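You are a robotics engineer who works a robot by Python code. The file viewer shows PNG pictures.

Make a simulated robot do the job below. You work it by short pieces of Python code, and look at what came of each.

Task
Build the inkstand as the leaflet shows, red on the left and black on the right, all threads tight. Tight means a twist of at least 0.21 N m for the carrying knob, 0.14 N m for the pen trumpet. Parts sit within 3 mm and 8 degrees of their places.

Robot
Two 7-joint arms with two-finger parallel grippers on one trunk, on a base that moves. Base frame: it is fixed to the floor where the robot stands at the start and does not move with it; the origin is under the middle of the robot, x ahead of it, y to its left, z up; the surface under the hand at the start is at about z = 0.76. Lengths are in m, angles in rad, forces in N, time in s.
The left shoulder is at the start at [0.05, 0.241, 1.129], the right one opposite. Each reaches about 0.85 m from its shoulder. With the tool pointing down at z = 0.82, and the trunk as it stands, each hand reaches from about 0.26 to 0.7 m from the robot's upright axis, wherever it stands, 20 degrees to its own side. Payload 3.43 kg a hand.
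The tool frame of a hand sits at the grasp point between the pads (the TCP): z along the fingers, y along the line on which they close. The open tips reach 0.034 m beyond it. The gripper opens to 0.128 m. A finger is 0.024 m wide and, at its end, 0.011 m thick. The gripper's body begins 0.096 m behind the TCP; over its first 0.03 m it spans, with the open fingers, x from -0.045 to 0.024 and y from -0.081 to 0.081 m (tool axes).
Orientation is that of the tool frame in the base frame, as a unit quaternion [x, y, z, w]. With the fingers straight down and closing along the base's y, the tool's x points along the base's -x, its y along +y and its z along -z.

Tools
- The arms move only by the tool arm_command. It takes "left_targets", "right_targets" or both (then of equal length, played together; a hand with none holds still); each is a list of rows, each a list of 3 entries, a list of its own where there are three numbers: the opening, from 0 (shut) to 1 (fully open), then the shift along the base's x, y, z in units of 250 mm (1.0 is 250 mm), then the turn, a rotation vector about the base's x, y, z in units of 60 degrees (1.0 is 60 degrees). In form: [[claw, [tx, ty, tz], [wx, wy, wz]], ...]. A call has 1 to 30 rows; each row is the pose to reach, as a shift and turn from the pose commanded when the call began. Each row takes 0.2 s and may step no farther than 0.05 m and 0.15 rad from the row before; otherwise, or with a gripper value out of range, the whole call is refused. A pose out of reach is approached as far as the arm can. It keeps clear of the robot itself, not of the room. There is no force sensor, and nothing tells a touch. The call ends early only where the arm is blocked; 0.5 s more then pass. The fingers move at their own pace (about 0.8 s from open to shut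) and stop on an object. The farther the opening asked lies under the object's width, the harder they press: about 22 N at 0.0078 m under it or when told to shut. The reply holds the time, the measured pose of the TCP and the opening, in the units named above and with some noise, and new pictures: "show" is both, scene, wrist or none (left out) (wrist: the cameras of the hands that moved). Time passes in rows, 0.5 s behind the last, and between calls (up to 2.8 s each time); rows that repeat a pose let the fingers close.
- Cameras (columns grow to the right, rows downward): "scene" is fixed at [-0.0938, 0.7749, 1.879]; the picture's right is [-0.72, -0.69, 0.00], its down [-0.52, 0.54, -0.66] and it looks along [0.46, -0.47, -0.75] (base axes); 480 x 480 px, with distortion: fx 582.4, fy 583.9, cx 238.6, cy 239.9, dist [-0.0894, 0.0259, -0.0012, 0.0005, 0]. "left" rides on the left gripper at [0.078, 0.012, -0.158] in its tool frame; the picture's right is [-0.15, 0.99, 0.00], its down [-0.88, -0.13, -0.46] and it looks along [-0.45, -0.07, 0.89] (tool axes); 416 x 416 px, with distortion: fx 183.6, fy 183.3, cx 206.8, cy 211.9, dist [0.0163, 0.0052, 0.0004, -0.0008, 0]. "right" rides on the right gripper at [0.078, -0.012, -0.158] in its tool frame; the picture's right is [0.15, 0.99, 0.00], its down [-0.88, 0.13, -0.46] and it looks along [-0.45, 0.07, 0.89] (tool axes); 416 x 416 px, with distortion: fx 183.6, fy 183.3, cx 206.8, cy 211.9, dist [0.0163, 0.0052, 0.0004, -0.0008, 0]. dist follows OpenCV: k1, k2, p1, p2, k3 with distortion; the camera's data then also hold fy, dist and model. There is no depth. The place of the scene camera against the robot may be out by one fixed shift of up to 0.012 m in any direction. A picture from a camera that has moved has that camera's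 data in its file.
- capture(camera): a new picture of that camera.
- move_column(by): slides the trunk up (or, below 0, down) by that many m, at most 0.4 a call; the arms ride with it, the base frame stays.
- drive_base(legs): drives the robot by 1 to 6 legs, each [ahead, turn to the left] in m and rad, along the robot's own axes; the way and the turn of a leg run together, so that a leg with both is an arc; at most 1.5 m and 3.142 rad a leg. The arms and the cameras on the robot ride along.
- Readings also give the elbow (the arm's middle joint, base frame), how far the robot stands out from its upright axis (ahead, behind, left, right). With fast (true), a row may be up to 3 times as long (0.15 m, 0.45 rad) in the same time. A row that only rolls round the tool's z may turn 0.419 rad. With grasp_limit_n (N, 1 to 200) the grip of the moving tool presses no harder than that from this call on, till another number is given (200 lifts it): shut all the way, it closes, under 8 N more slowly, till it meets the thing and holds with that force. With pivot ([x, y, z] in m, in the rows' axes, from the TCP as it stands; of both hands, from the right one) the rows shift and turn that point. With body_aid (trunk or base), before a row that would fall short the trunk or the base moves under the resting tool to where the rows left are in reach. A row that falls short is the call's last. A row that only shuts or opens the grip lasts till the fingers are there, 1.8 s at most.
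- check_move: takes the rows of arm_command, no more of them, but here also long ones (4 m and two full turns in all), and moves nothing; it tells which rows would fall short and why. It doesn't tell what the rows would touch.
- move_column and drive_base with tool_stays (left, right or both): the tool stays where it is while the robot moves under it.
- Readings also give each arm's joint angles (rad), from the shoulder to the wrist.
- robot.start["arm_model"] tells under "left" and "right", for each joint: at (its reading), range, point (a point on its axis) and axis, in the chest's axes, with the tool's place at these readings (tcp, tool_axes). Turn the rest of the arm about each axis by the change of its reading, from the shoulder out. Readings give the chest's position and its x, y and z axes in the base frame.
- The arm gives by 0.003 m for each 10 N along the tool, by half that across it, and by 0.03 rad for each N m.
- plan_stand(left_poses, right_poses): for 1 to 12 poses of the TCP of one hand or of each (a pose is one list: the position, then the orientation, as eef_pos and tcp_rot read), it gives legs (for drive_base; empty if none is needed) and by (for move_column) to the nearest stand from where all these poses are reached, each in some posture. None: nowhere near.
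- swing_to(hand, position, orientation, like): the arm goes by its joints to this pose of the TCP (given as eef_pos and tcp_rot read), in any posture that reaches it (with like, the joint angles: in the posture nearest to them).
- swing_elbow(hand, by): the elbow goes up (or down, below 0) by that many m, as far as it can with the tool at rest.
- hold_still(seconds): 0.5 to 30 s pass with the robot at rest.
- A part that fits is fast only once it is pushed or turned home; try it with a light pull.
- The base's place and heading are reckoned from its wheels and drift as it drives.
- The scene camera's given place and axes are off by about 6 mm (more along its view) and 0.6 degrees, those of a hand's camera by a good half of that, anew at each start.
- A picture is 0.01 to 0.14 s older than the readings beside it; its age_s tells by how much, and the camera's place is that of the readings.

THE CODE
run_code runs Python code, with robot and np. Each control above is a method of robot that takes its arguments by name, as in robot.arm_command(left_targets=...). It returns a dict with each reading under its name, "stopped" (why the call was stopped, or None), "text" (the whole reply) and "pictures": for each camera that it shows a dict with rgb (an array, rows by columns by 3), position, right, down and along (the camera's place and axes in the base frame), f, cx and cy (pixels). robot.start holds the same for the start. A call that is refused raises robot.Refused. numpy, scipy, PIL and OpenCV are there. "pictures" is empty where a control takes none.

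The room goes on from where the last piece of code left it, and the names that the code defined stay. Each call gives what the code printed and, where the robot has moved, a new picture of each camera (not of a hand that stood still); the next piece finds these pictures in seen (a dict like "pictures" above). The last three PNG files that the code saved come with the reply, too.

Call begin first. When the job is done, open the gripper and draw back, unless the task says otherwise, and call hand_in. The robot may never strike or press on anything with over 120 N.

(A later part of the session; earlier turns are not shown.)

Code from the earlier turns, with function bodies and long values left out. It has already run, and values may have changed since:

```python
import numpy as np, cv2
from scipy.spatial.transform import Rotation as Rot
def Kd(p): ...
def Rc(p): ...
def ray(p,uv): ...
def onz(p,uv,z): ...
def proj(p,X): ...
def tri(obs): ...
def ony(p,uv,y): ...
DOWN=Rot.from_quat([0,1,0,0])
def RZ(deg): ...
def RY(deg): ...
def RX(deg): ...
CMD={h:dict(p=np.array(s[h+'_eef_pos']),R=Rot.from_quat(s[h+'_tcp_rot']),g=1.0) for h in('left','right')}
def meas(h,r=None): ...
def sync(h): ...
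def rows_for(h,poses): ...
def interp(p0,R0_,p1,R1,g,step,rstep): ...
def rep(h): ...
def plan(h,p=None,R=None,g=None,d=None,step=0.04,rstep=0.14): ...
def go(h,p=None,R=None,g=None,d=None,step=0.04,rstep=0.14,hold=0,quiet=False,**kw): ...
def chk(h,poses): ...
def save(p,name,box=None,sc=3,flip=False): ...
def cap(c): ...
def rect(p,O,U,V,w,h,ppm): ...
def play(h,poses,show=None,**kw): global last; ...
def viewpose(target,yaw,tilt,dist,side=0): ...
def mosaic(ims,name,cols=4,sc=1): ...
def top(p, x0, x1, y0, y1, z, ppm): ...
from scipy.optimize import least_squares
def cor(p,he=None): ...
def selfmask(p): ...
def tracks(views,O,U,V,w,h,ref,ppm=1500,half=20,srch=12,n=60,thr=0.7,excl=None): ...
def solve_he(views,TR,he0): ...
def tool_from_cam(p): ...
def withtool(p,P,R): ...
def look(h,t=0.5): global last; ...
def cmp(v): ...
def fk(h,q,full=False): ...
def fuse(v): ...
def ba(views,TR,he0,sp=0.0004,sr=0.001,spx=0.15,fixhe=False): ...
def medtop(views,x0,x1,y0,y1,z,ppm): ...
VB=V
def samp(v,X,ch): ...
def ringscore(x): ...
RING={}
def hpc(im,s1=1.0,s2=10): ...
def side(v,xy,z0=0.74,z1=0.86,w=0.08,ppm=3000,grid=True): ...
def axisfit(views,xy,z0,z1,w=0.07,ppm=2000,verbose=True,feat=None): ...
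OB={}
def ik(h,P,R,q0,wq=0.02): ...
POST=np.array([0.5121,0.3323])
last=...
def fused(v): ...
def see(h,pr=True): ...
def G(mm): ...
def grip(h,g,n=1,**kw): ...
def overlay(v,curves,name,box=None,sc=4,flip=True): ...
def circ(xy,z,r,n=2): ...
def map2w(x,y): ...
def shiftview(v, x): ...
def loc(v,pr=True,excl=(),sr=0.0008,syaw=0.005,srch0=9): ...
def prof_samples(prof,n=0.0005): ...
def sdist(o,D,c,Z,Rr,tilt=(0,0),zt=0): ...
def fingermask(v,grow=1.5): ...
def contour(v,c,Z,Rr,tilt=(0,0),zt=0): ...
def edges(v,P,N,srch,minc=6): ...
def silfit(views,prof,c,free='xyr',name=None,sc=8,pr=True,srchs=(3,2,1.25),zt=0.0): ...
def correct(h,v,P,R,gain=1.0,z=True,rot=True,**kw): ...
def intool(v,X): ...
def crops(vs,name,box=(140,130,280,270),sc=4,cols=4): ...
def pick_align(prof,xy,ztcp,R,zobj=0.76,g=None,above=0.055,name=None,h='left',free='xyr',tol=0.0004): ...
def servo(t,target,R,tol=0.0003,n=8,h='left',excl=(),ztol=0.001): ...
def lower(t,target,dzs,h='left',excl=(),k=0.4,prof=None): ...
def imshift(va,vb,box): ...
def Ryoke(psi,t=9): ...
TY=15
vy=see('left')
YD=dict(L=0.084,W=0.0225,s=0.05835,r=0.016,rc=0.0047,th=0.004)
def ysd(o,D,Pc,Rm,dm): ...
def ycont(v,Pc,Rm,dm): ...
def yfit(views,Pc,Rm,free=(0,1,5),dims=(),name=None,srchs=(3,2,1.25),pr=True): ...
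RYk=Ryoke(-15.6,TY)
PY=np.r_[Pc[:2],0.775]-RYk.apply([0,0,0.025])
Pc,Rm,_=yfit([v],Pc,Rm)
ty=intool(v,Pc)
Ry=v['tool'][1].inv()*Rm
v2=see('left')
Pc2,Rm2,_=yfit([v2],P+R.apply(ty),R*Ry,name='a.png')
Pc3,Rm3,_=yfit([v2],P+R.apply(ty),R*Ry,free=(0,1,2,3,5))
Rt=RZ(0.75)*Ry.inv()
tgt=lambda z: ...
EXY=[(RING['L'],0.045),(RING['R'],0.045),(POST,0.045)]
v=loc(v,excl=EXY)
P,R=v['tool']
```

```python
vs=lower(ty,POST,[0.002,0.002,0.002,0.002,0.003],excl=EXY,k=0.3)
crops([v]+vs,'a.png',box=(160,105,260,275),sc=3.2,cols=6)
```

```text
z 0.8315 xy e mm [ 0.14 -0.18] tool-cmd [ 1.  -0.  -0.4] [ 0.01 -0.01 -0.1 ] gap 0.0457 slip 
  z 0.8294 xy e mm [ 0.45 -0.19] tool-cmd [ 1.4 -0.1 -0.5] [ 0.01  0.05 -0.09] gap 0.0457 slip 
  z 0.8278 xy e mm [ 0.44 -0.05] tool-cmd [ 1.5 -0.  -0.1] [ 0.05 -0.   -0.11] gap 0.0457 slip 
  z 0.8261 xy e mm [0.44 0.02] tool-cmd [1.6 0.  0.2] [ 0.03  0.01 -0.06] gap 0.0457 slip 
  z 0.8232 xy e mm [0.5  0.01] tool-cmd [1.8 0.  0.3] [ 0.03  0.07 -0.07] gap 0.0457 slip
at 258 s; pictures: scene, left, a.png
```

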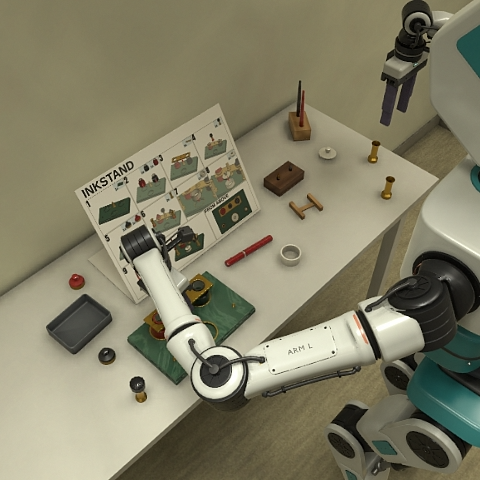

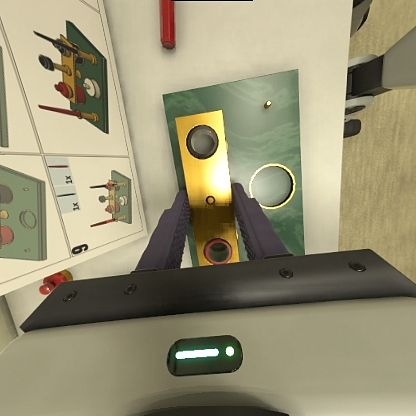

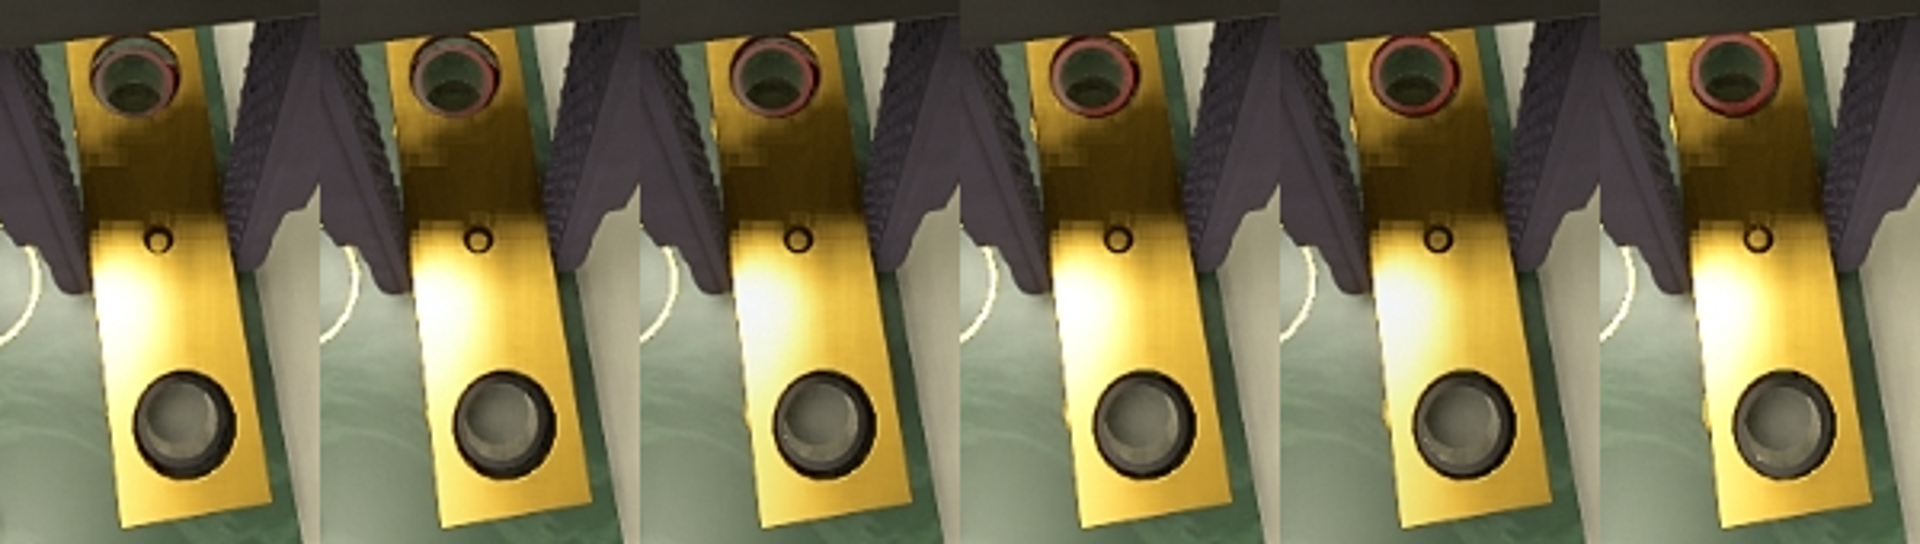

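```python
vs=lower(ty,POST,[0.004,0.004,0.002,0.001,0.001,0.001],excl=EXY,k=0.3)
crops(vs,'a.png',box=(160,105,260,275),sc=3.2,cols=6)
```

```text
z 0.8191 xy e mm [ 0.61 -0.09] tool-cmd [ 1.9 -0.1  0.2] [ 0.03  0.01 -0.11] gap 0.0457 slip 
  z 0.8151 xy e mm [ 0.59 -0.07] tool-cmd [ 2.1 -0.1  0.2] [ 0.02 -0.01 -0.14] gap 0.0457 slip 
  z 0.8132 xy e mm [-0.01 -0.38] tool-cmd [ 1.6 -0.4  0.3] [ 0.05  0.02 -0.11] gap 0.0457 slip 
  z 0.8122 xy e mm [ 0.01 -0.37] tool-cmd [ 1.7 -0.5  0.3] [ 0.02  0.02 -0.06] gap 0.0457 slip 
  z 0.8109 xy e mm [-0.24 -0.01] tool-cmd [ 1.4 -0.2 -0. ] [-0.01  0.02 -0.09] gap 0.0457 slip 
  z 0.8109 xy e mm [-0.08  0.03] tool-cmd [ 1.5 -0.2  1. ] [-0.04  0.05 -0.06] gap 0.0457 slip
at 265 s; pictures: scene, left, a.png
```

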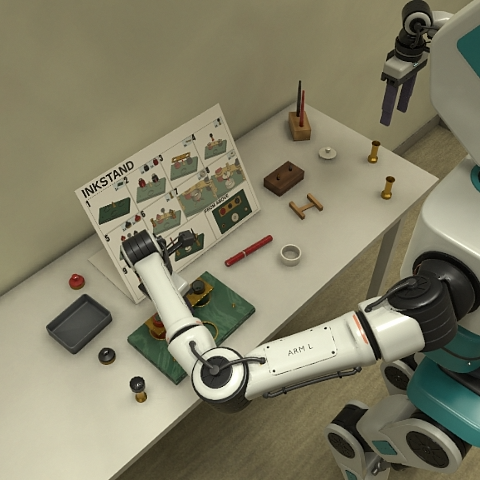

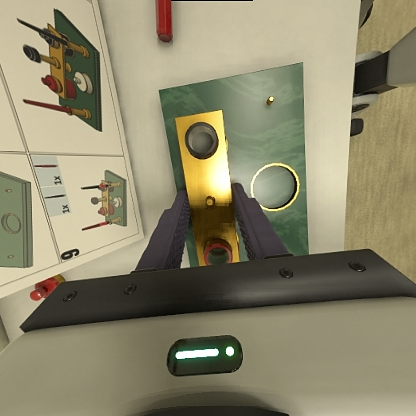

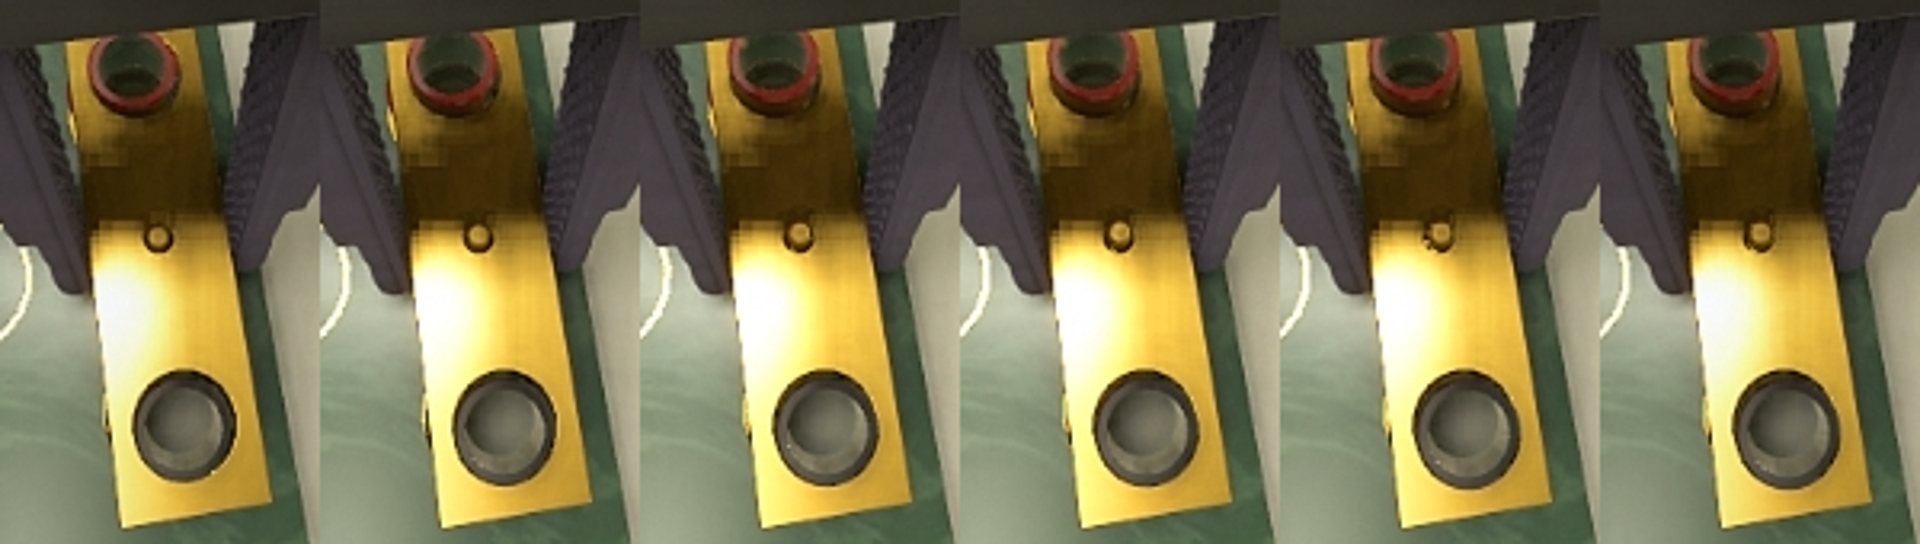

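```python
grip('left',G(58))
go('left',d=[0,0,0.07],step=0.012,quiet=True)
go('left',[0.53,0.40,0.885],RY(-35)*DOWN,g=1,quiet=True); v=loc(see('left'),excl=EXY); va=v
go('left',[0.47,0.50,0.89],RZ(20)*RY(-30)*DOWN,quiet=True); vb=see('left')
save(va,'a.png',box=(60,20,400,230),sc=4.5,flip=True)
KNOB=[(0,12),(3,12),(7,7.5),(46,6),(47,15),(62,15),(66,3)]
x=silfit([va,vb,VB[9],VB[5]] if False else [va,vb],KNOB,np.r_[OB['knob'],0.76],'xy','b.png')
mosaic([side(u,OB['knob'],0.745,0.845,0.06,7000)[0] for u in(va,vb,VB[9],VB[8])],'c.png',cols=4)
```

```text
gap 0.0578
left fused [0.5314 0.3999 0.8859] err [ 1.4 -0.1  0.9] [-0.02  0.12 -0.02] gap 0.1274 q [0.967, 1.33, -1.124, 1.897, -2.112, 0.974, -2.47]
loc n 72 res px 0.1 shift mm [ 0.09  0.07 -0.01] deg [-0.01 -0.   -0.02] tool [0.5315 0.4    0.8859]
left fused [0.4704 0.4995 0.8908] err [ 0.4 -0.5  0.8] [ 0.05  0.17 -0.17] gap 0.1274 q [0.923, 1.539, -1.105, 1.915, -2.044, 1.037, -2.281]
fit c [0.4313 0.5229 0.76  ] dr mm 0.0 tilt deg [0. 0.] res 0.26 n 147
at 272 s; pictures: scene, left, a.png, b.png, c.png
```

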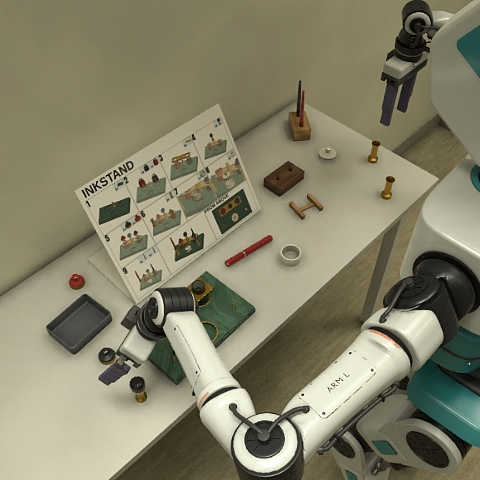

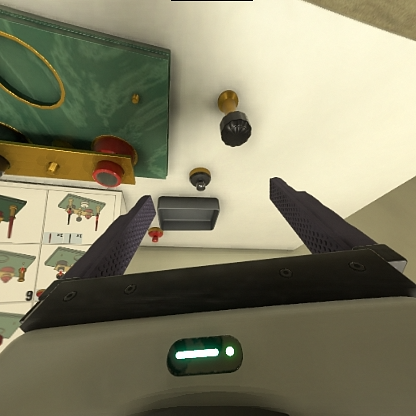

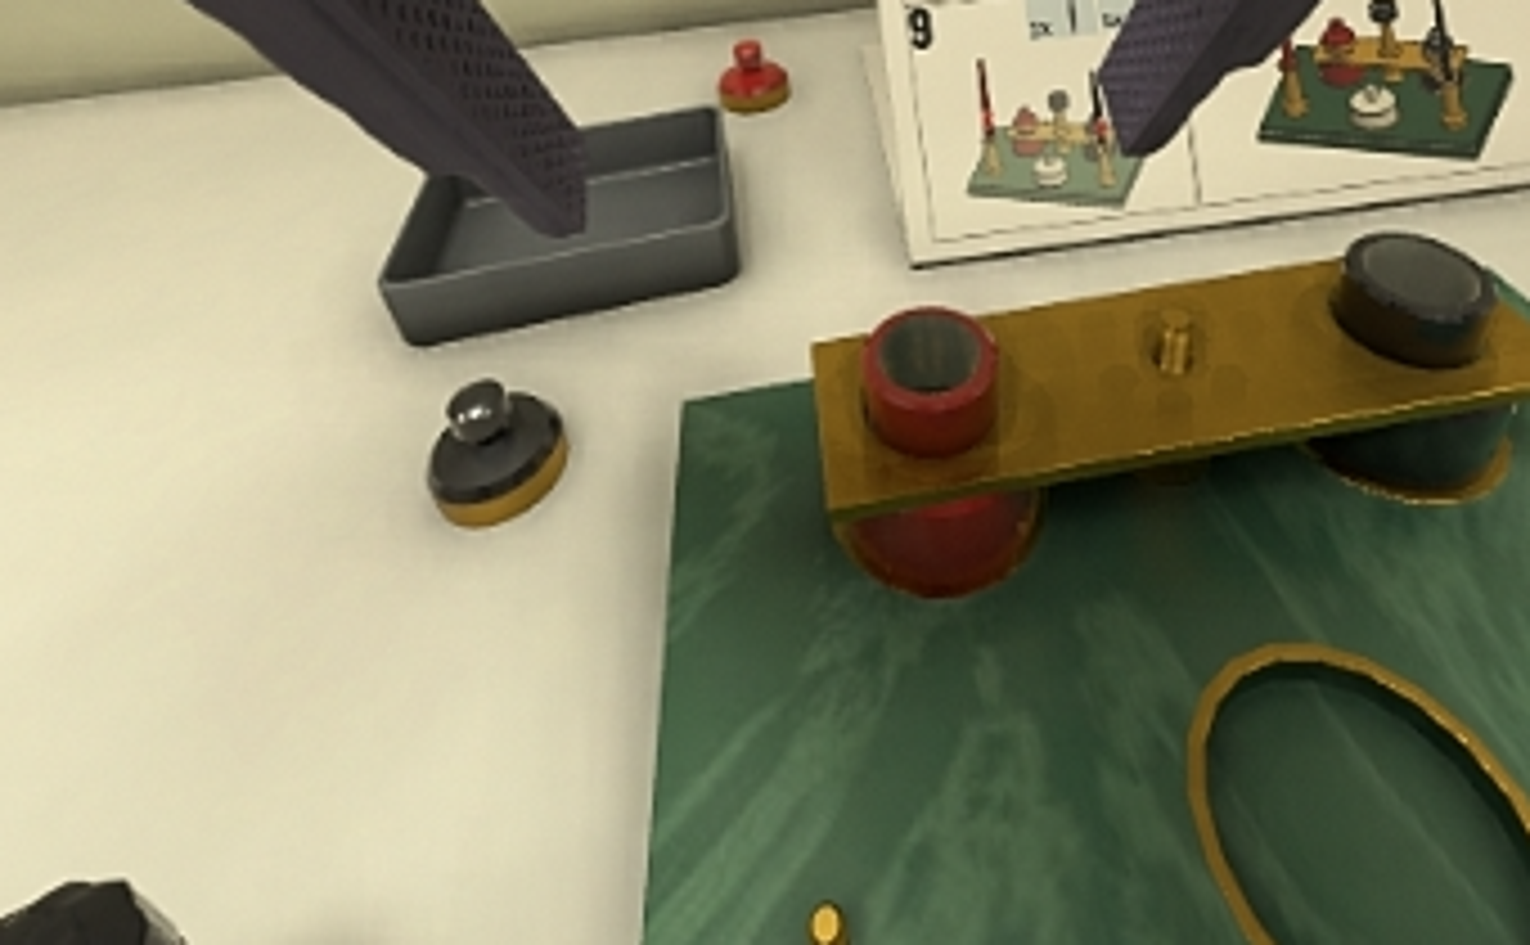

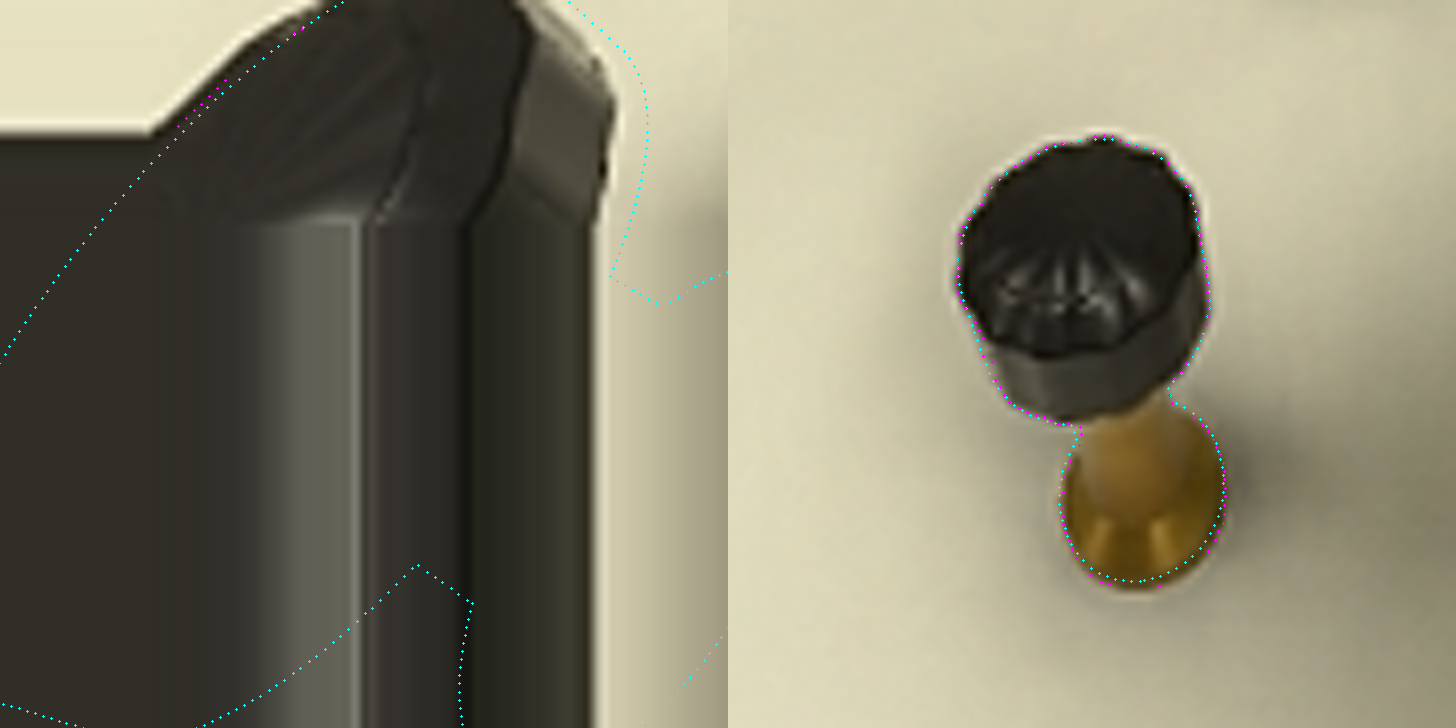

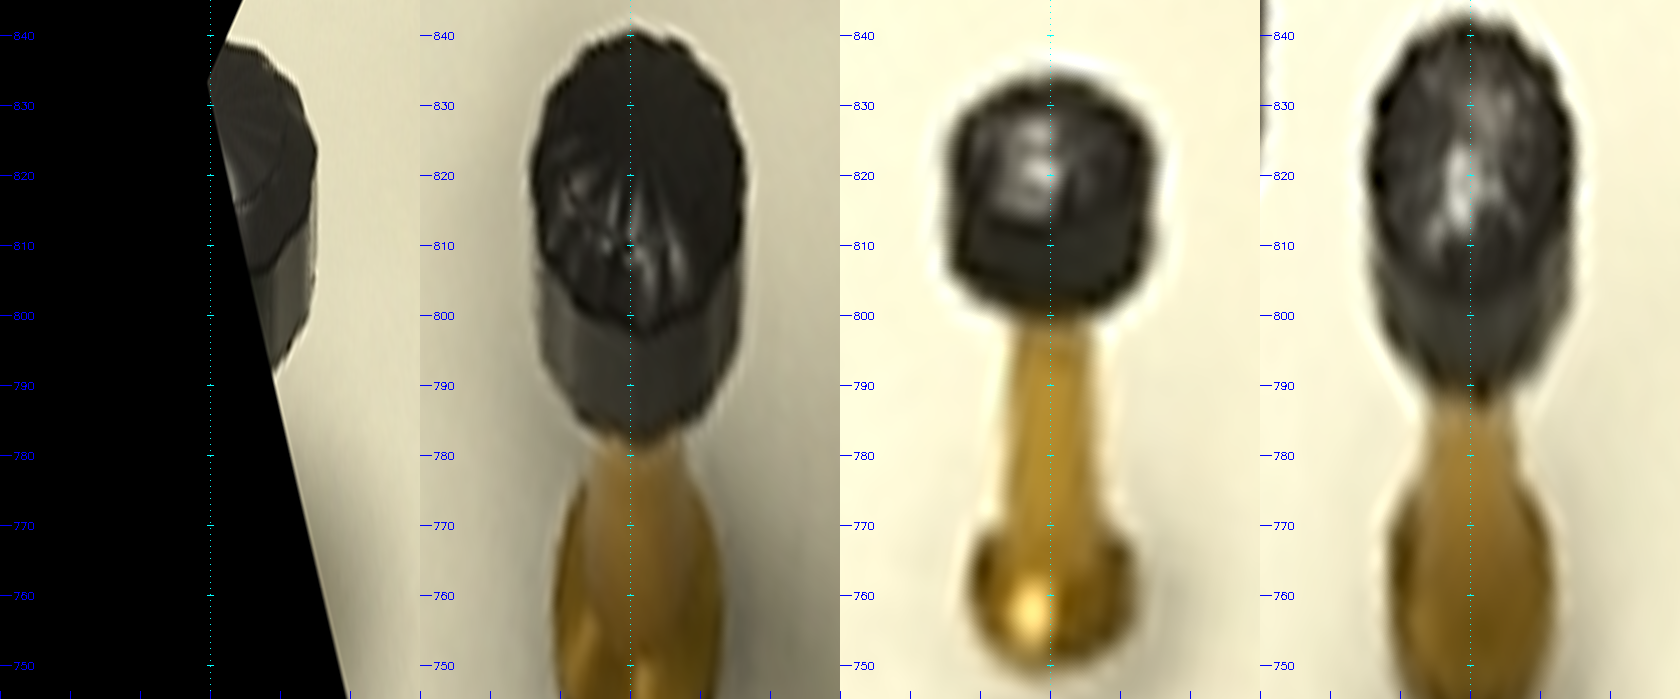

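```python
KNOB=[(0,12.2),(4,12.2),(7,7.5),(46,6),(47,14.8),(61,14.8),(64,10),(66,3)]
RK=RZ(60)*DOWN
go('left',np.r_[OB['knob'],0.90],RK,g=G(48),quiet=True)
v,x,t=pick_align(KNOB,OB['knob'],0.834,RK,name='a.png')
save(top(v,x[0]-0.025,x[0]+0.025,x[1]-0.025,x[1]+0.025,0.821,14000),'b.png',sc=1)
```

```text
fit c [0.4315 0.5234 0.76  ] dr mm 0.4 tilt deg [0. 0.] res 0.23 n 76
in tool [-0.8462 -0.1231 73.3518]
in tool [ 0.6947  0.1684 74.4892]
in tool [-0.5615 -0.1282 73.5534]
at 280 s; pictures: scene, left, a.png, b.png
```

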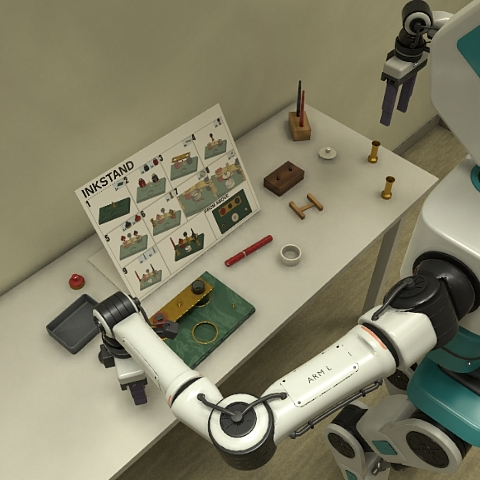

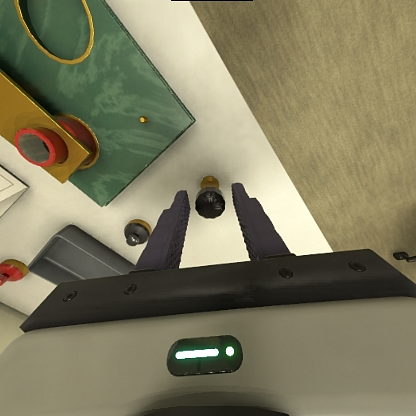

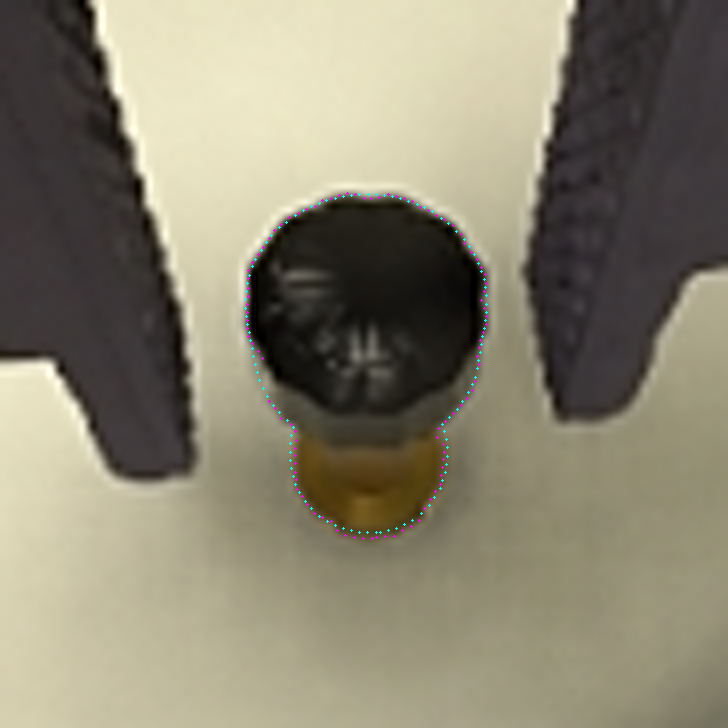

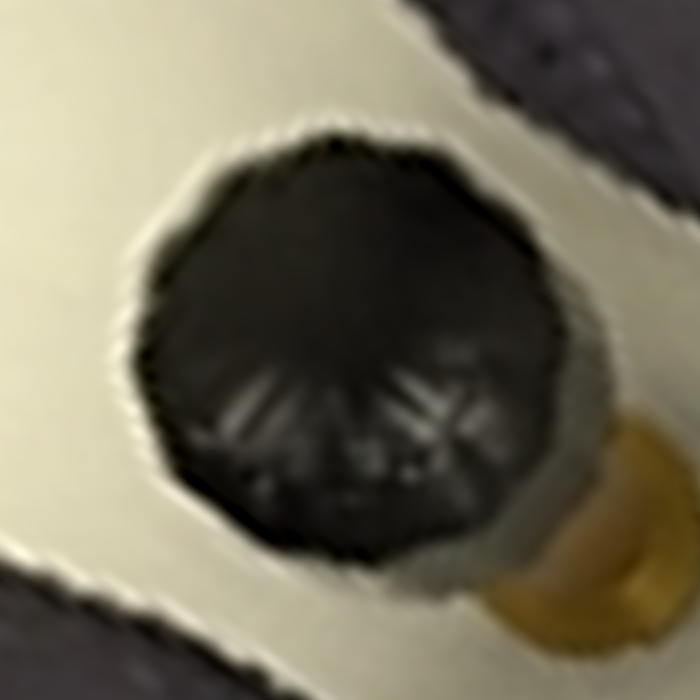

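```python
def proffit(views,mk,p0,c,name=None,sig=2.0):
    p=np.array(p0,float); c=np.array(c,float)
    for sr_ in(3,2,1.25):
        Z,Rr=prof_samples(mk(p)); E=[edges(v,*contour(v,c,Z,Rr),sr_) for v in views]; D=[ray(v,e) if len(e) else None for v,e in zip(views,E)]
        def ps(prof):
            prof=np.array(prof,float)/1000; t=np.linspace(0,1,40)[:,None]
            S=np.vstack([a+(b-a)*t for a,b in zip(prof[:-1],prof[1:])]); return S[:,0],S[:,1]
        def f(y):
            Z,Rr=ps(mk(y[2:])); return np.r_[np.concatenate([sdist(v['position'],d,np.r_[y[:2]/1000,c[2]],Z,Rr) for v,d in zip(views,D) if d is not None])*1000,(y[2:]-p0)/sig*0.3]
        so=least_squares(f,np.r_[c[:2]*1000,p],loss='cauchy',f_scale=0.3); c[:2]=so.x[:2]/1000; p=so.x[2:]
    print('c',c,'p',np.round(p,1),'res',np.median(np.abs(so.fun)))
    return c,[tuple(np.round(a,1)) for a in mk(p)]
for u in VB:
    if 'rd' not in u: u['rd']={'left_finger_gap':0.1282}
vl=loc(v,excl=EXY); vbl=loc(vb,excl=EXY)
kv=[VB[i] for i in(0,5,6,8,11,12,13,14)]+[vl,vbl]
cK,KNOB=proffit(kv,lambda p:[(0,p[0]),(p[1],p[0]),(p[1]+3,p[2]),(p[3]-1,p[4]),(p[3],p[5]),(p[6],p[5]),(p[6]+3,10),(p[6]+5,3)],[12.2,4,7.5,47,6,15,61],np.r_[OB['knob'],0.76])
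print(intool(vl,cK)*1000); x=silfit([vl],KNOB,cK,'xy','a.png'); print(intool(vl,x[:3])*1000)
```

```text
loc n 63 res px 0.09 shift mm [ 0.34  1.35 -0.07] deg [-0.13  0.01 -0.09] tool [0.4312 0.5247 0.8335]
loc n 64 res px 0.1 shift mm [0.5  1.76 0.75] deg [-0.11  0.02 -0.12] tool [0.4709 0.5013 0.8916]
c [0.4308 0.5238 0.76  ] p [12.   3.6  7.6 49.8  5.1 14.9 64.3] res 0.19054221963716883
[ 0.8696  0.0824 73.4828]
fit c [0.4308 0.5238 0.76  ] dr mm 0.0 tilt deg [0. 0.] res 0.18 n 103
[ 0.8125  0.0629 73.4827]
at 280 s; pictures: a.png
```

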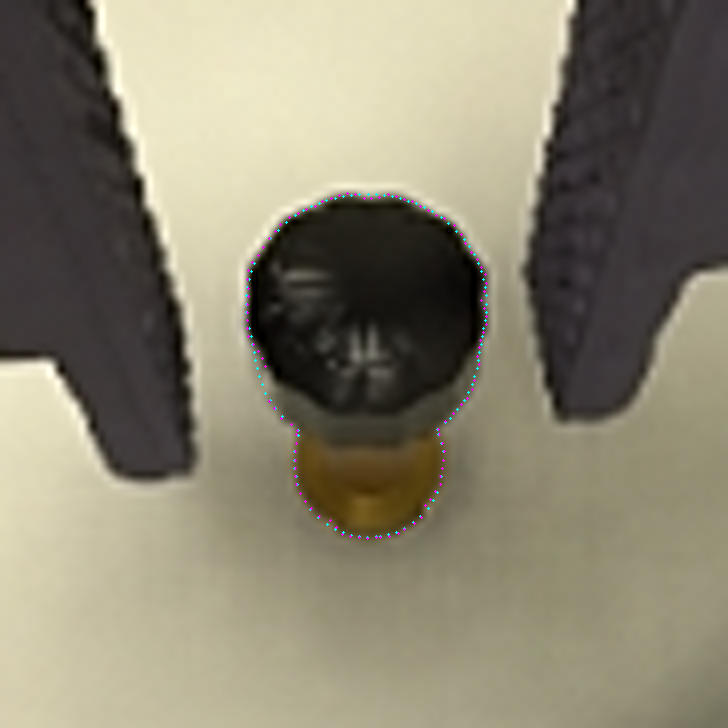

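```python
def center_on(prof,c,R,ztcp,h='left',tol=0.0003,n=7,free='xy',name=None,useloc=False,excl=()):
    for i in range(n):
        v=see(h,False)
        if useloc: v=loc(v,False,excl)
        x=silfit([v],prof,c,free,name,pr=False); c=x[:3]; P,Rm=v['tool']
        e=P-np.r_[c[:2],ztcp]; er=np.degrees((Rm*R.inv()).as_rotvec())
        print('  centre e mm',np.round(e*1000,2),'rot',np.round(er,2))
        if np.linalg.norm(e[:2])<tol and abs(e[2])<0.0015 and np.abs(er[:2]).max()<0.35 or i==n-1: break
        d=-e*np.where(np.abs(e)>0.0015,0.85,0.5)
        dR=Rot.from_rotvec(-np.radians(er)*np.where(np.abs(er)>0.3,0.7,0))
        go(h,CMD[h]['p']+d,dR*CMD[h]['R'],quiet=True,step=0.01)
    return v,x
RK=RZ(49)*DOWN
go('left',R=RZ(-11)*CMD['left']['R'],d=[0,0,0.003],quiet=True)
v,x=center_on(KNOB,cK,RK,0.837)
grip('left',G(34)); grip('left',0)
v=see('left'); x=silfit([v],KNOB,x[:3],'xyab',zt=0.057); t0=intool(v,x[:3]); print('in tool',t0*1000)
go('left',d=[0,0,0.09],step=0.015,quiet=True)
v2=see('left'); P,R=v2['tool']; x=silfit([v2],KNOB,P+R.apply(t0),'xyab','a.png',zt=0.057); print('in tool',intool(v2,x[:3])*1000, intool(v2,x[:3]-np.r_[x[4:]*0.057,0])*1000)
print(imshift(v,v2,(197,188,223,215)))
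```

```text
centre e mm [ 0.49  0.69 -0.68] rot [-0.05 -0.11 -0.33]
  centre e mm [ 0.43  0.74 -0.72] rot [-0.04 -0.1  -0.33]
  centre e mm [-0.33  0.13  0.25] rot [-0.08 -0.13  0.24]
  centre e mm [ 0.53 -0.4  -0.22] rot [-0.05 -0.17  0.22]
  centre e mm [-0.35  0.06  0.36] rot [-0.06 -0.1   0.25]
  centre e mm [-0.33  0.14  0.36] rot [-0.05 -0.1   0.25]
  centre e mm [ 0.37  0.34 -0.01] rot [-0.12 -0.12  0.19]
gap 0.0335
gap 0.029
left fused [0.4308 0.5223 0.837 ] err [ 0.9 -0.2  0.7] [-0.47 -0.02  0.08] gap 0.029 q [0.993, 1.326, -1.114, 1.468, -1.693, 1.45, -2.166]
fit c [0.4303 0.522  0.76  ] dr mm 0.0 tilt deg [-0.2  0.2] res 0.14 n 64
in tool [ 0.4963  0.3606 76.9914]
left fused [0.4305 0.5225 0.9269] err [0.6 0.  0.6] [-0.44 -0.03  0.11] gap 0.029 q [1.141, 1.347, -1.019, 1.503, -1.672, 1.693, -2.159]
fit c [0.4302 0.5222 0.8499] dr mm 0.0 tilt deg [-0.4 -0.2] res 0.13 n 63
in tool [ 0.4362  0.2573 76.9917] [ 0.0509  0.0498 76.9925]
[-0.02  0.05  0.97]
at 290 s; pictures: scene, left, a.png
```

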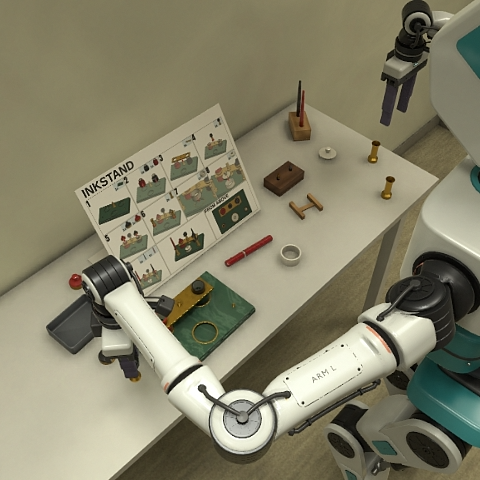

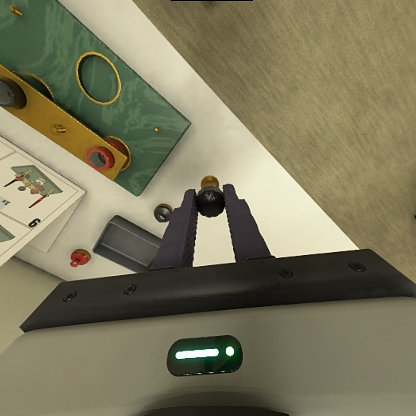

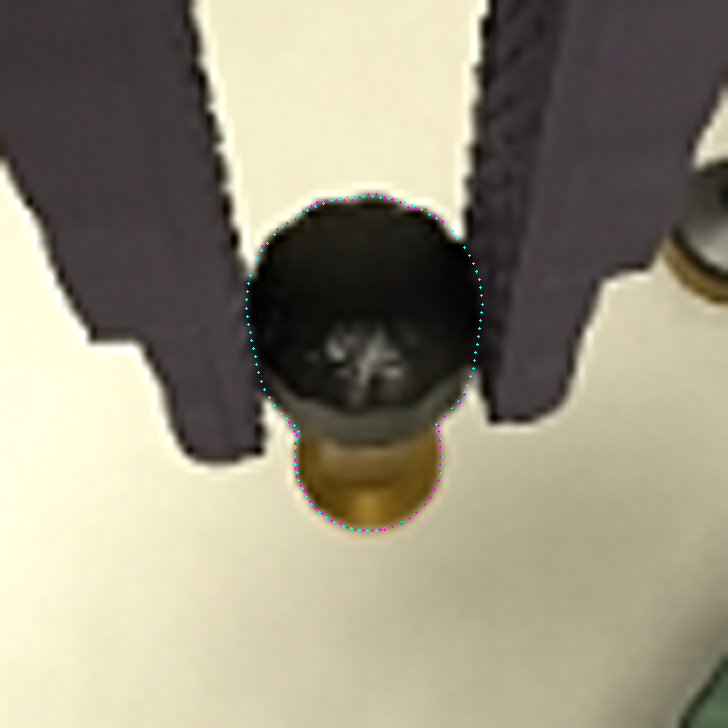

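```python
tk=np.array([0.0002,0.0002,0.0770])
def roll(h,deg,d=(0,0,0),per=8.0,g=None,**kw):
    ok=True
    nseg=int(np.ceil(abs(deg)/160))
    for s_ in range(nseg):
        c=CMD[h]; n=int(np.ceil(abs(deg/nseg)/per)); gg=c['g'] if g is None else g
        ok=play(h,[(c['p']+np.array(d)/nseg*i/n,RZ(deg/nseg*i/n)*c['R'],gg) for i in range(1,n+1)],**kw)
        if not ok: break
    return ok
def yaw_of(R):
    x=R.apply([-1,0,0]); return np.degrees(np.arctan2(x[1],x[0]))
go('left',np.r_[POST,0.93],RZ(49)*DOWN,step=0.03,quiet=True)
roll('left',241,per=20)
print(last["left joints allow a turn about the tool's z of"],last['left_joint angles'])
YAW=290
v=servo(tk,np.r_[POST,0.829],RZ(YAW)*DOWN,excl=EXY)
overlay(v,[circ(POST,0.825,0.0038,6),circ(RING['L'],0.826,0.015),circ(RING['R'],0.826,0.015)],'a.png',box=(130,110,300,260),sc=7)
```

```text
[5.411, -0.524] [1.246, 0.871, -1.044, 1.506, -1.805, 1.833, 2.47]
  servo e mm [ 0.75 -0.07 24.98] rot [ 0.3   0.22 -0.14]
  servo e mm [1.06 0.2  1.84] rot [ 0.34  0.26 -0.11]
  servo e mm [-0.47  0.36  0.6 ] rot [ 0.29  0.21 -0.12]
  servo e mm [ 0.44 -0.48  0.23] rot [ 0.3   0.26 -0.14]
  servo e mm [-0.34  0.43 -0.05] rot [ 0.31  0.25 -0.12]
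  servo e mm [-0.27  0.3   0.02] rot [ 0.3   0.25 -0.13]
  servo e mm [ 0.52 -0.56 -0.38] rot [ 0.31  0.25 -0.14]
  servo e mm [-0.22  0.4   0.51] rot [ 0.29  0.21 -0.13]
at 304 s; pictures: scene, left, a.png
```

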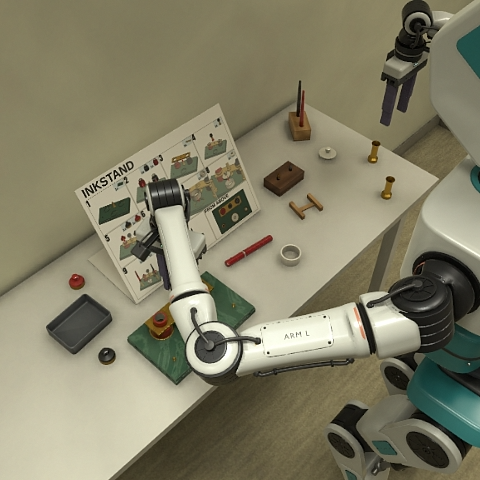

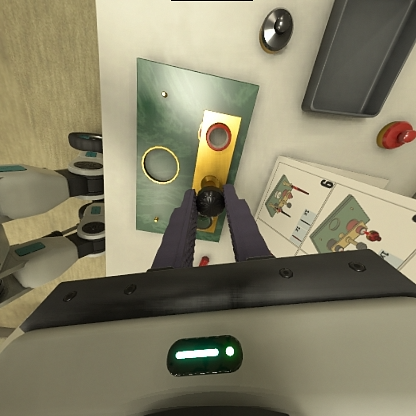

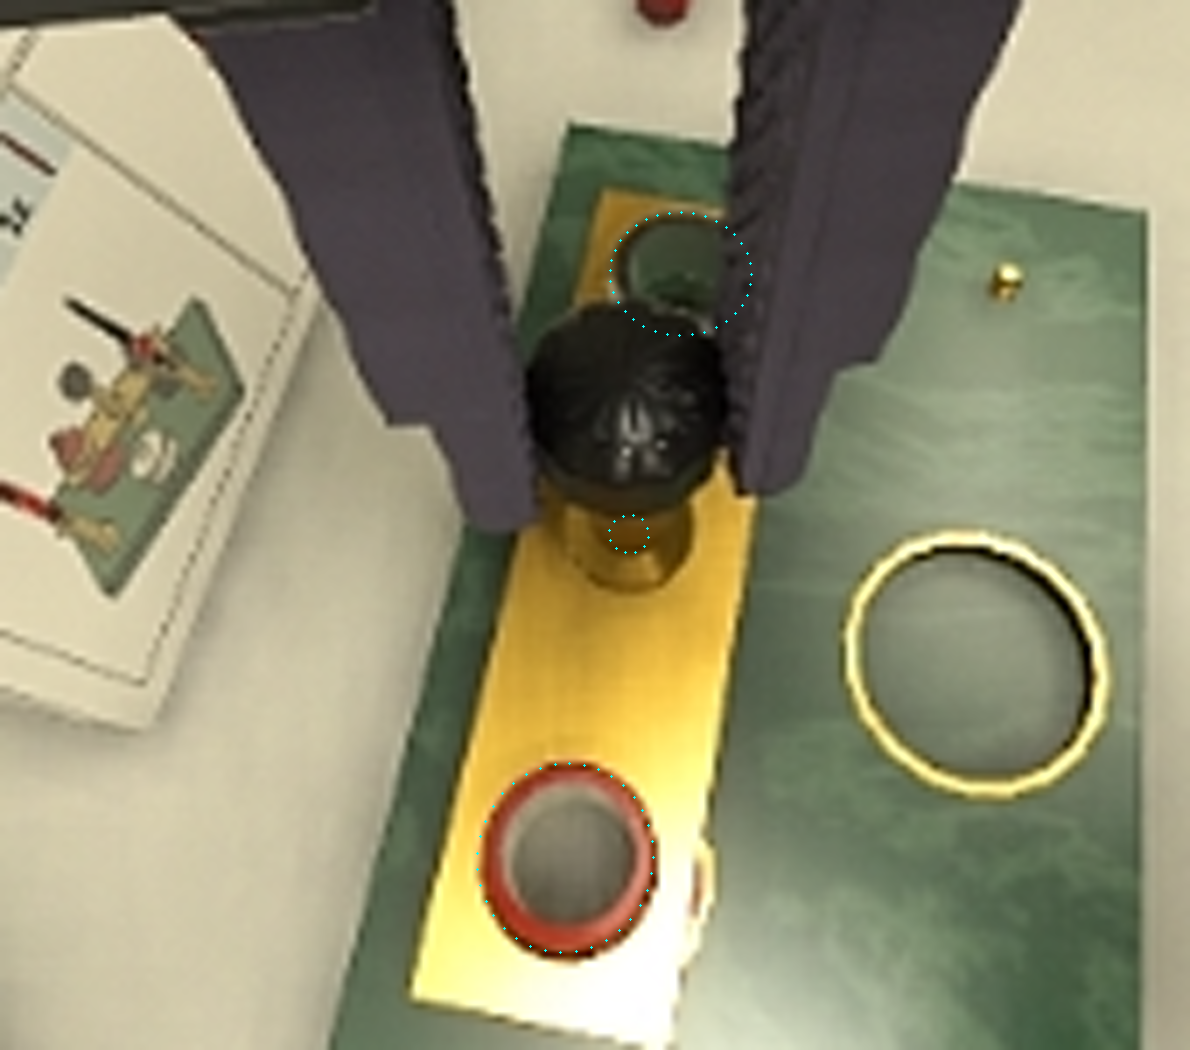

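```python
def lower_until(t,target,zmin,dz=0.0015,thr=0.0012,h='left',excl=(),k=0.25,box=None,ref=None):
    v=loc(see(h,False),False,excl); ref=ref or v; base=(v['tool'][0]-CMD[h]['p'])[2]; out=[v]; hist=[base]
    P,Rm=v['tool']; b=P+Rm.apply(t); e=b[:2]-np.array(target)[:2]
    while (CMD[h]['p']+CMD[h]['R'].apply(t))[2]+base-dz>zmin:
        go(h,d=np.r_[-k*e,-dz],step=0.002,quiet=True)
        v=loc(see(h,False),False,excl); P,Rm=v['tool']; b=P+Rm.apply(t); e=b[:2]-np.array(target)[:2]; dzc=(P-CMD[h]['p'])[2]
        sl=imshift(ref,v,box) if box else ''
        print('  z',round(b[2],4),'xy e',np.round(e*1000,2),'tool-cmd',np.round((P-CMD[h]['p'])*1000,1),np.round(np.degrees((Rm*CMD[h]['R'].inv()).as_rotvec()),2),'gap',v['rd'][h+'_finger_gap'],'slip',sl); out.append(v)
        if dzc-np.median(hist)>thr: print('contact'); break
        if box and np.abs(sl[:2]).max()>0.8: print('slip'); break
        hist.append(dzc)
    return out
KB=(199,190,221,212)
vs=lower_until(tk,POST,0.810,excl=EXY,box=KB)
crops(vs[-3:],'a.png',sc=4)
```

```text
z 0.8277 xy e [-0.15  0.36] tool-cmd [ 1.  -0.1  0.6] [ 0.31  0.25 -0.14] gap 0.029 slip [0.   0.01 1.  ]
  z 0.8263 xy e [ 0.57 -0.46] tool-cmd [ 1.7 -0.8  0.7] [ 0.29  0.25 -0.16] gap 0.029 slip [0.01 0.   1.  ]
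  z 0.825 xy e [-0.15  0.49] tool-cmd [ 1.1 -0.   0.8] [ 0.32  0.27 -0.1 ] gap 0.029 slip [0.   0.01 1.  ]
  z 0.8231 xy e [ 0.34 -0.13] tool-cmd [ 1.5 -0.4  0.4] [ 0.23  0.21 -0.15] gap 0.029 slip [0.   0.01 1.  ]
  z 0.8217 xy e [ 0.38 -0.14] tool-cmd [ 1.7 -0.6  0.5] [ 0.33  0.27 -0.15] gap 0.029 slip [0.   0.01 1.  ]
  z 0.8204 xy e [-0.01  0.52] tool-cmd [1.3 0.1 0.7] [ 0.28  0.22 -0.13] gap 0.029 slip [0. 0. 1.]
  z 0.8183 xy e [0.09 0.18] tool-cmd [ 1.5 -0.2  0.1] [ 0.34  0.25 -0.12] gap 0.0289 slip [-0.02 -0.04  0.95]
  z 0.8183 xy e [0.04 0.22] tool-cmd [ 1.3 -0.   1.7] [ 0.3   0.18 -0.13] gap 0.0289 slip [-0.02 -0.05  0.95]
  z 0.8183 xy e [0.04 0.22] tool-cmd [ 1.3 -0.   3.2] [ 0.33  0.16 -0.12] gap 0.0289 slip [-0.02 -0.05  0.95]
contact
at 313 s; pictures: scene, left, a.png
```

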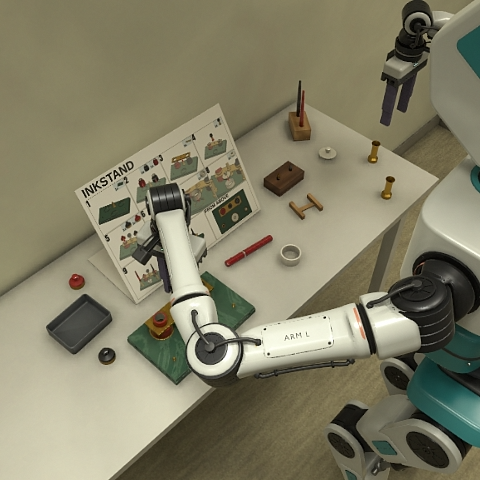

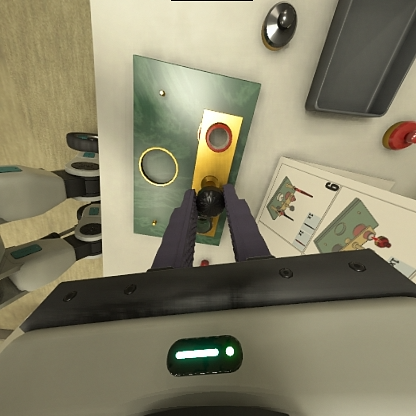

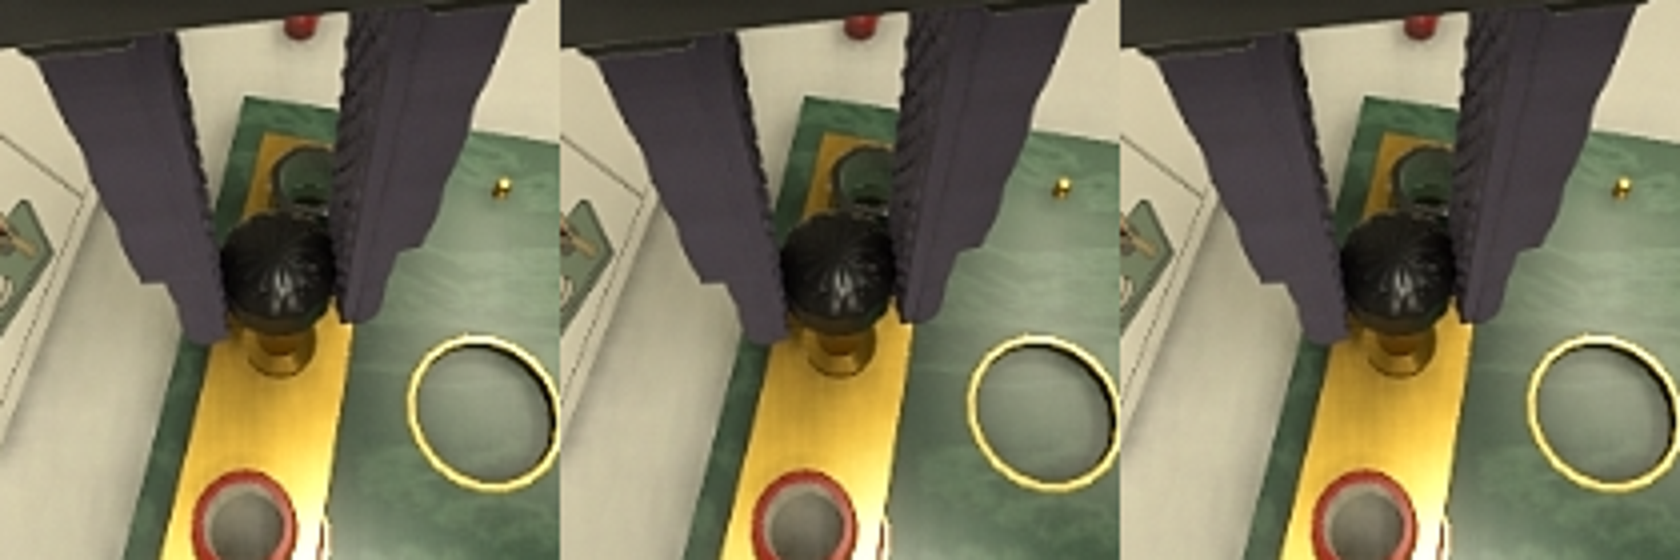

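```python
def state(t,target,excl,box=None,ref=None,h='left',pr=True):
    v0=see(h,False); v=loc(v0,False,excl,syaw=0.02); P,Rm=v['tool']; b=P+Rm.apply(t); e=b[:2]-np.array(target)[:2]
    lag=np.degrees((v0['tool'][1]*CMD[h]['R'].inv()).as_rotvec()); dzc=(P-CMD[h]['p'])[2]
    byaw=np.degrees((v0['tool'][1]*Rm.inv()).as_rotvec()[2]); bsh=(v0['tool'][0]-P)*1000
    sl=imshift(ref,v,box) if box else ''
    if pr: print('yaw',round(yaw_of(CMD[h]['R'])%360),'z',round(b[2],4),'e',np.round(e*1000,2),'push',round(dzc*1000,1),'lag',np.round(lag,2),'base',round(byaw,2),np.round(bsh[:2],1),'gap',v['rd'][h+'_finger_gap'],'slip',sl,'q7',v['q'][6])
    return dict(v=v,z=b[2],e=e,push=dzc,lag=lag[2],byaw=byaw,gap=v['rd'][h+'_finger_gap'])
def screw(t,target,excl,steps,pitch,push=0.0018,box=None,ref=None,h='left',maxlag=0.6,zstop=0,st=None,**kw):
    st=st or state(t,target,excl,box,ref); out=[st]
    for dg in steps:
        dz=np.clip(0.7*(st['push']-push),-0.001,0.001)-pitch*dg/360
        if not roll(h,-dg,d=np.r_[0,0,dz],per=8,**kw): break
        st=state(t,target,excl,box,ref); out.append(st)
        if st['lag']>maxlag or abs(st['byaw']-out[0]['byaw'])>0.6 or st['z']<zstop: print('stop'); break
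    return out
kref=vs[-1]
o=screw(tk,POST,EXY,[30]*5,0.001,box=KB,ref=kref)
```

```text
yaw 290 z 0.8183 e [0.06 0.23] push 3.2 lag [ 0.33  0.16 -0.17] base -0.06 [-0.2 -0. ] gap 0.0289 slip [0.   0.02 1.  ] q7 2.463
yaw 260 z 0.8183 e [0.15 0.2 ] push 2.2 lag [0.47 0.02 0.36] base 0.06 [ 0.3 -0.2] gap 0.0289 slip [-0.18  0.44  0.68] q7 1.955
yaw 230 z 0.8179 e [0.18 0.08] push 1.7 lag [ 0.45 -0.13 -0.23] base -0.03 [ 0.  -0.4] gap 0.0289 slip [-0.26  0.28  0.3 ] q7 1.426
yaw 200 z 0.8176 e [-0.38 -0.19] push 1.5 lag [ 0.28 -0.04 -0.23] base 0.2 [0.5 0.3] gap 0.0289 slip [3.82 5.46 0.12] q7 0.901
yaw 170 z 0.8175 e [-0.37  0.03] push 1.7 lag [ 0.18 -0.19 -0.12] base -0.03 [0.6 0. ] gap 0.0289 slip [ 0.21 -0.09  0.2 ] q7 0.38
yaw 140 z 0.8179 e [0.08 0.17] push 2.2 lag [ 0.04 -0.2  -0.08] base 0.01 [ 0.4 -0.2] gap 0.0289 slip [-0.08 -0.08  0.18] q7 -0.141
at 322 s; pictures: scene, left
```

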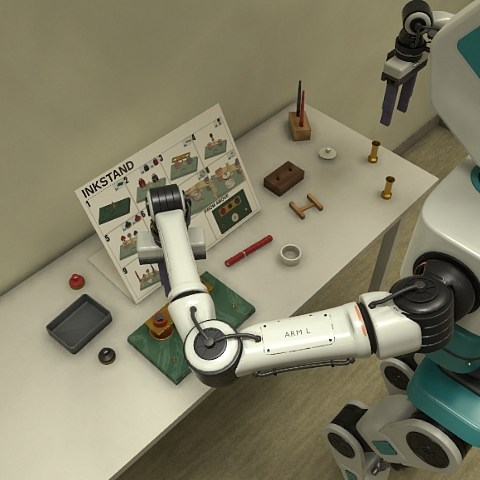

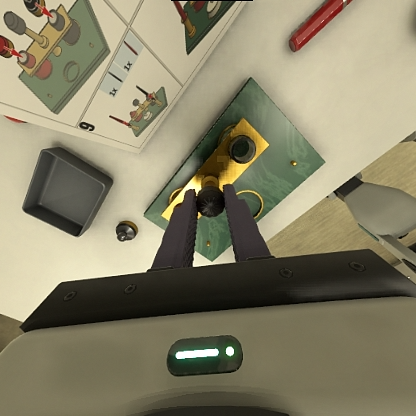

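```python
o+=screw(tk,POST,EXY,[30]*5,0.001,st=o[-1])[1:]
crops([a['v'] for a in o[::2]],'a.png',box=(170,160,250,240),sc=6,cols=3)
```

```text
yaw 110 z 0.8178 e [0.19 0.16] push 2.0 lag [-0.07 -0.14 -0.24] base -0.04 [-0.1 -0.6] gap 0.0289 slip  q7 -0.667
yaw 80 z 0.8176 e [0.23 0.11] push 1.7 lag [-0.18 -0.15 -0.  ] base 0.02 [-0.4 -0.2] gap 0.0289 slip  q7 -1.185
yaw 50 z 0.8176 e [ 0.25 -0.04] push 1.8 lag [-0.06 -0.07 -0.09] base 0.05 [-0.3 -0.1] gap 0.0289 slip  q7 -1.709
yaw 20 z 0.8175 e [ 0.2 -0.1] push 1.8 lag [-0.1   0.1  -0.18] base -0.02 [-0.2 -0.1] gap 0.0289 slip  q7 -2.234
yaw 350 z 0.8171 e [ 0.27 -0.03] push 1.5 lag [-0.11  0.18 -0.01] base -0.02 [-0.4 -0.1] gap 0.0289 slip  q7 -2.752
at 330 s; pictures: scene, left, a.png
```

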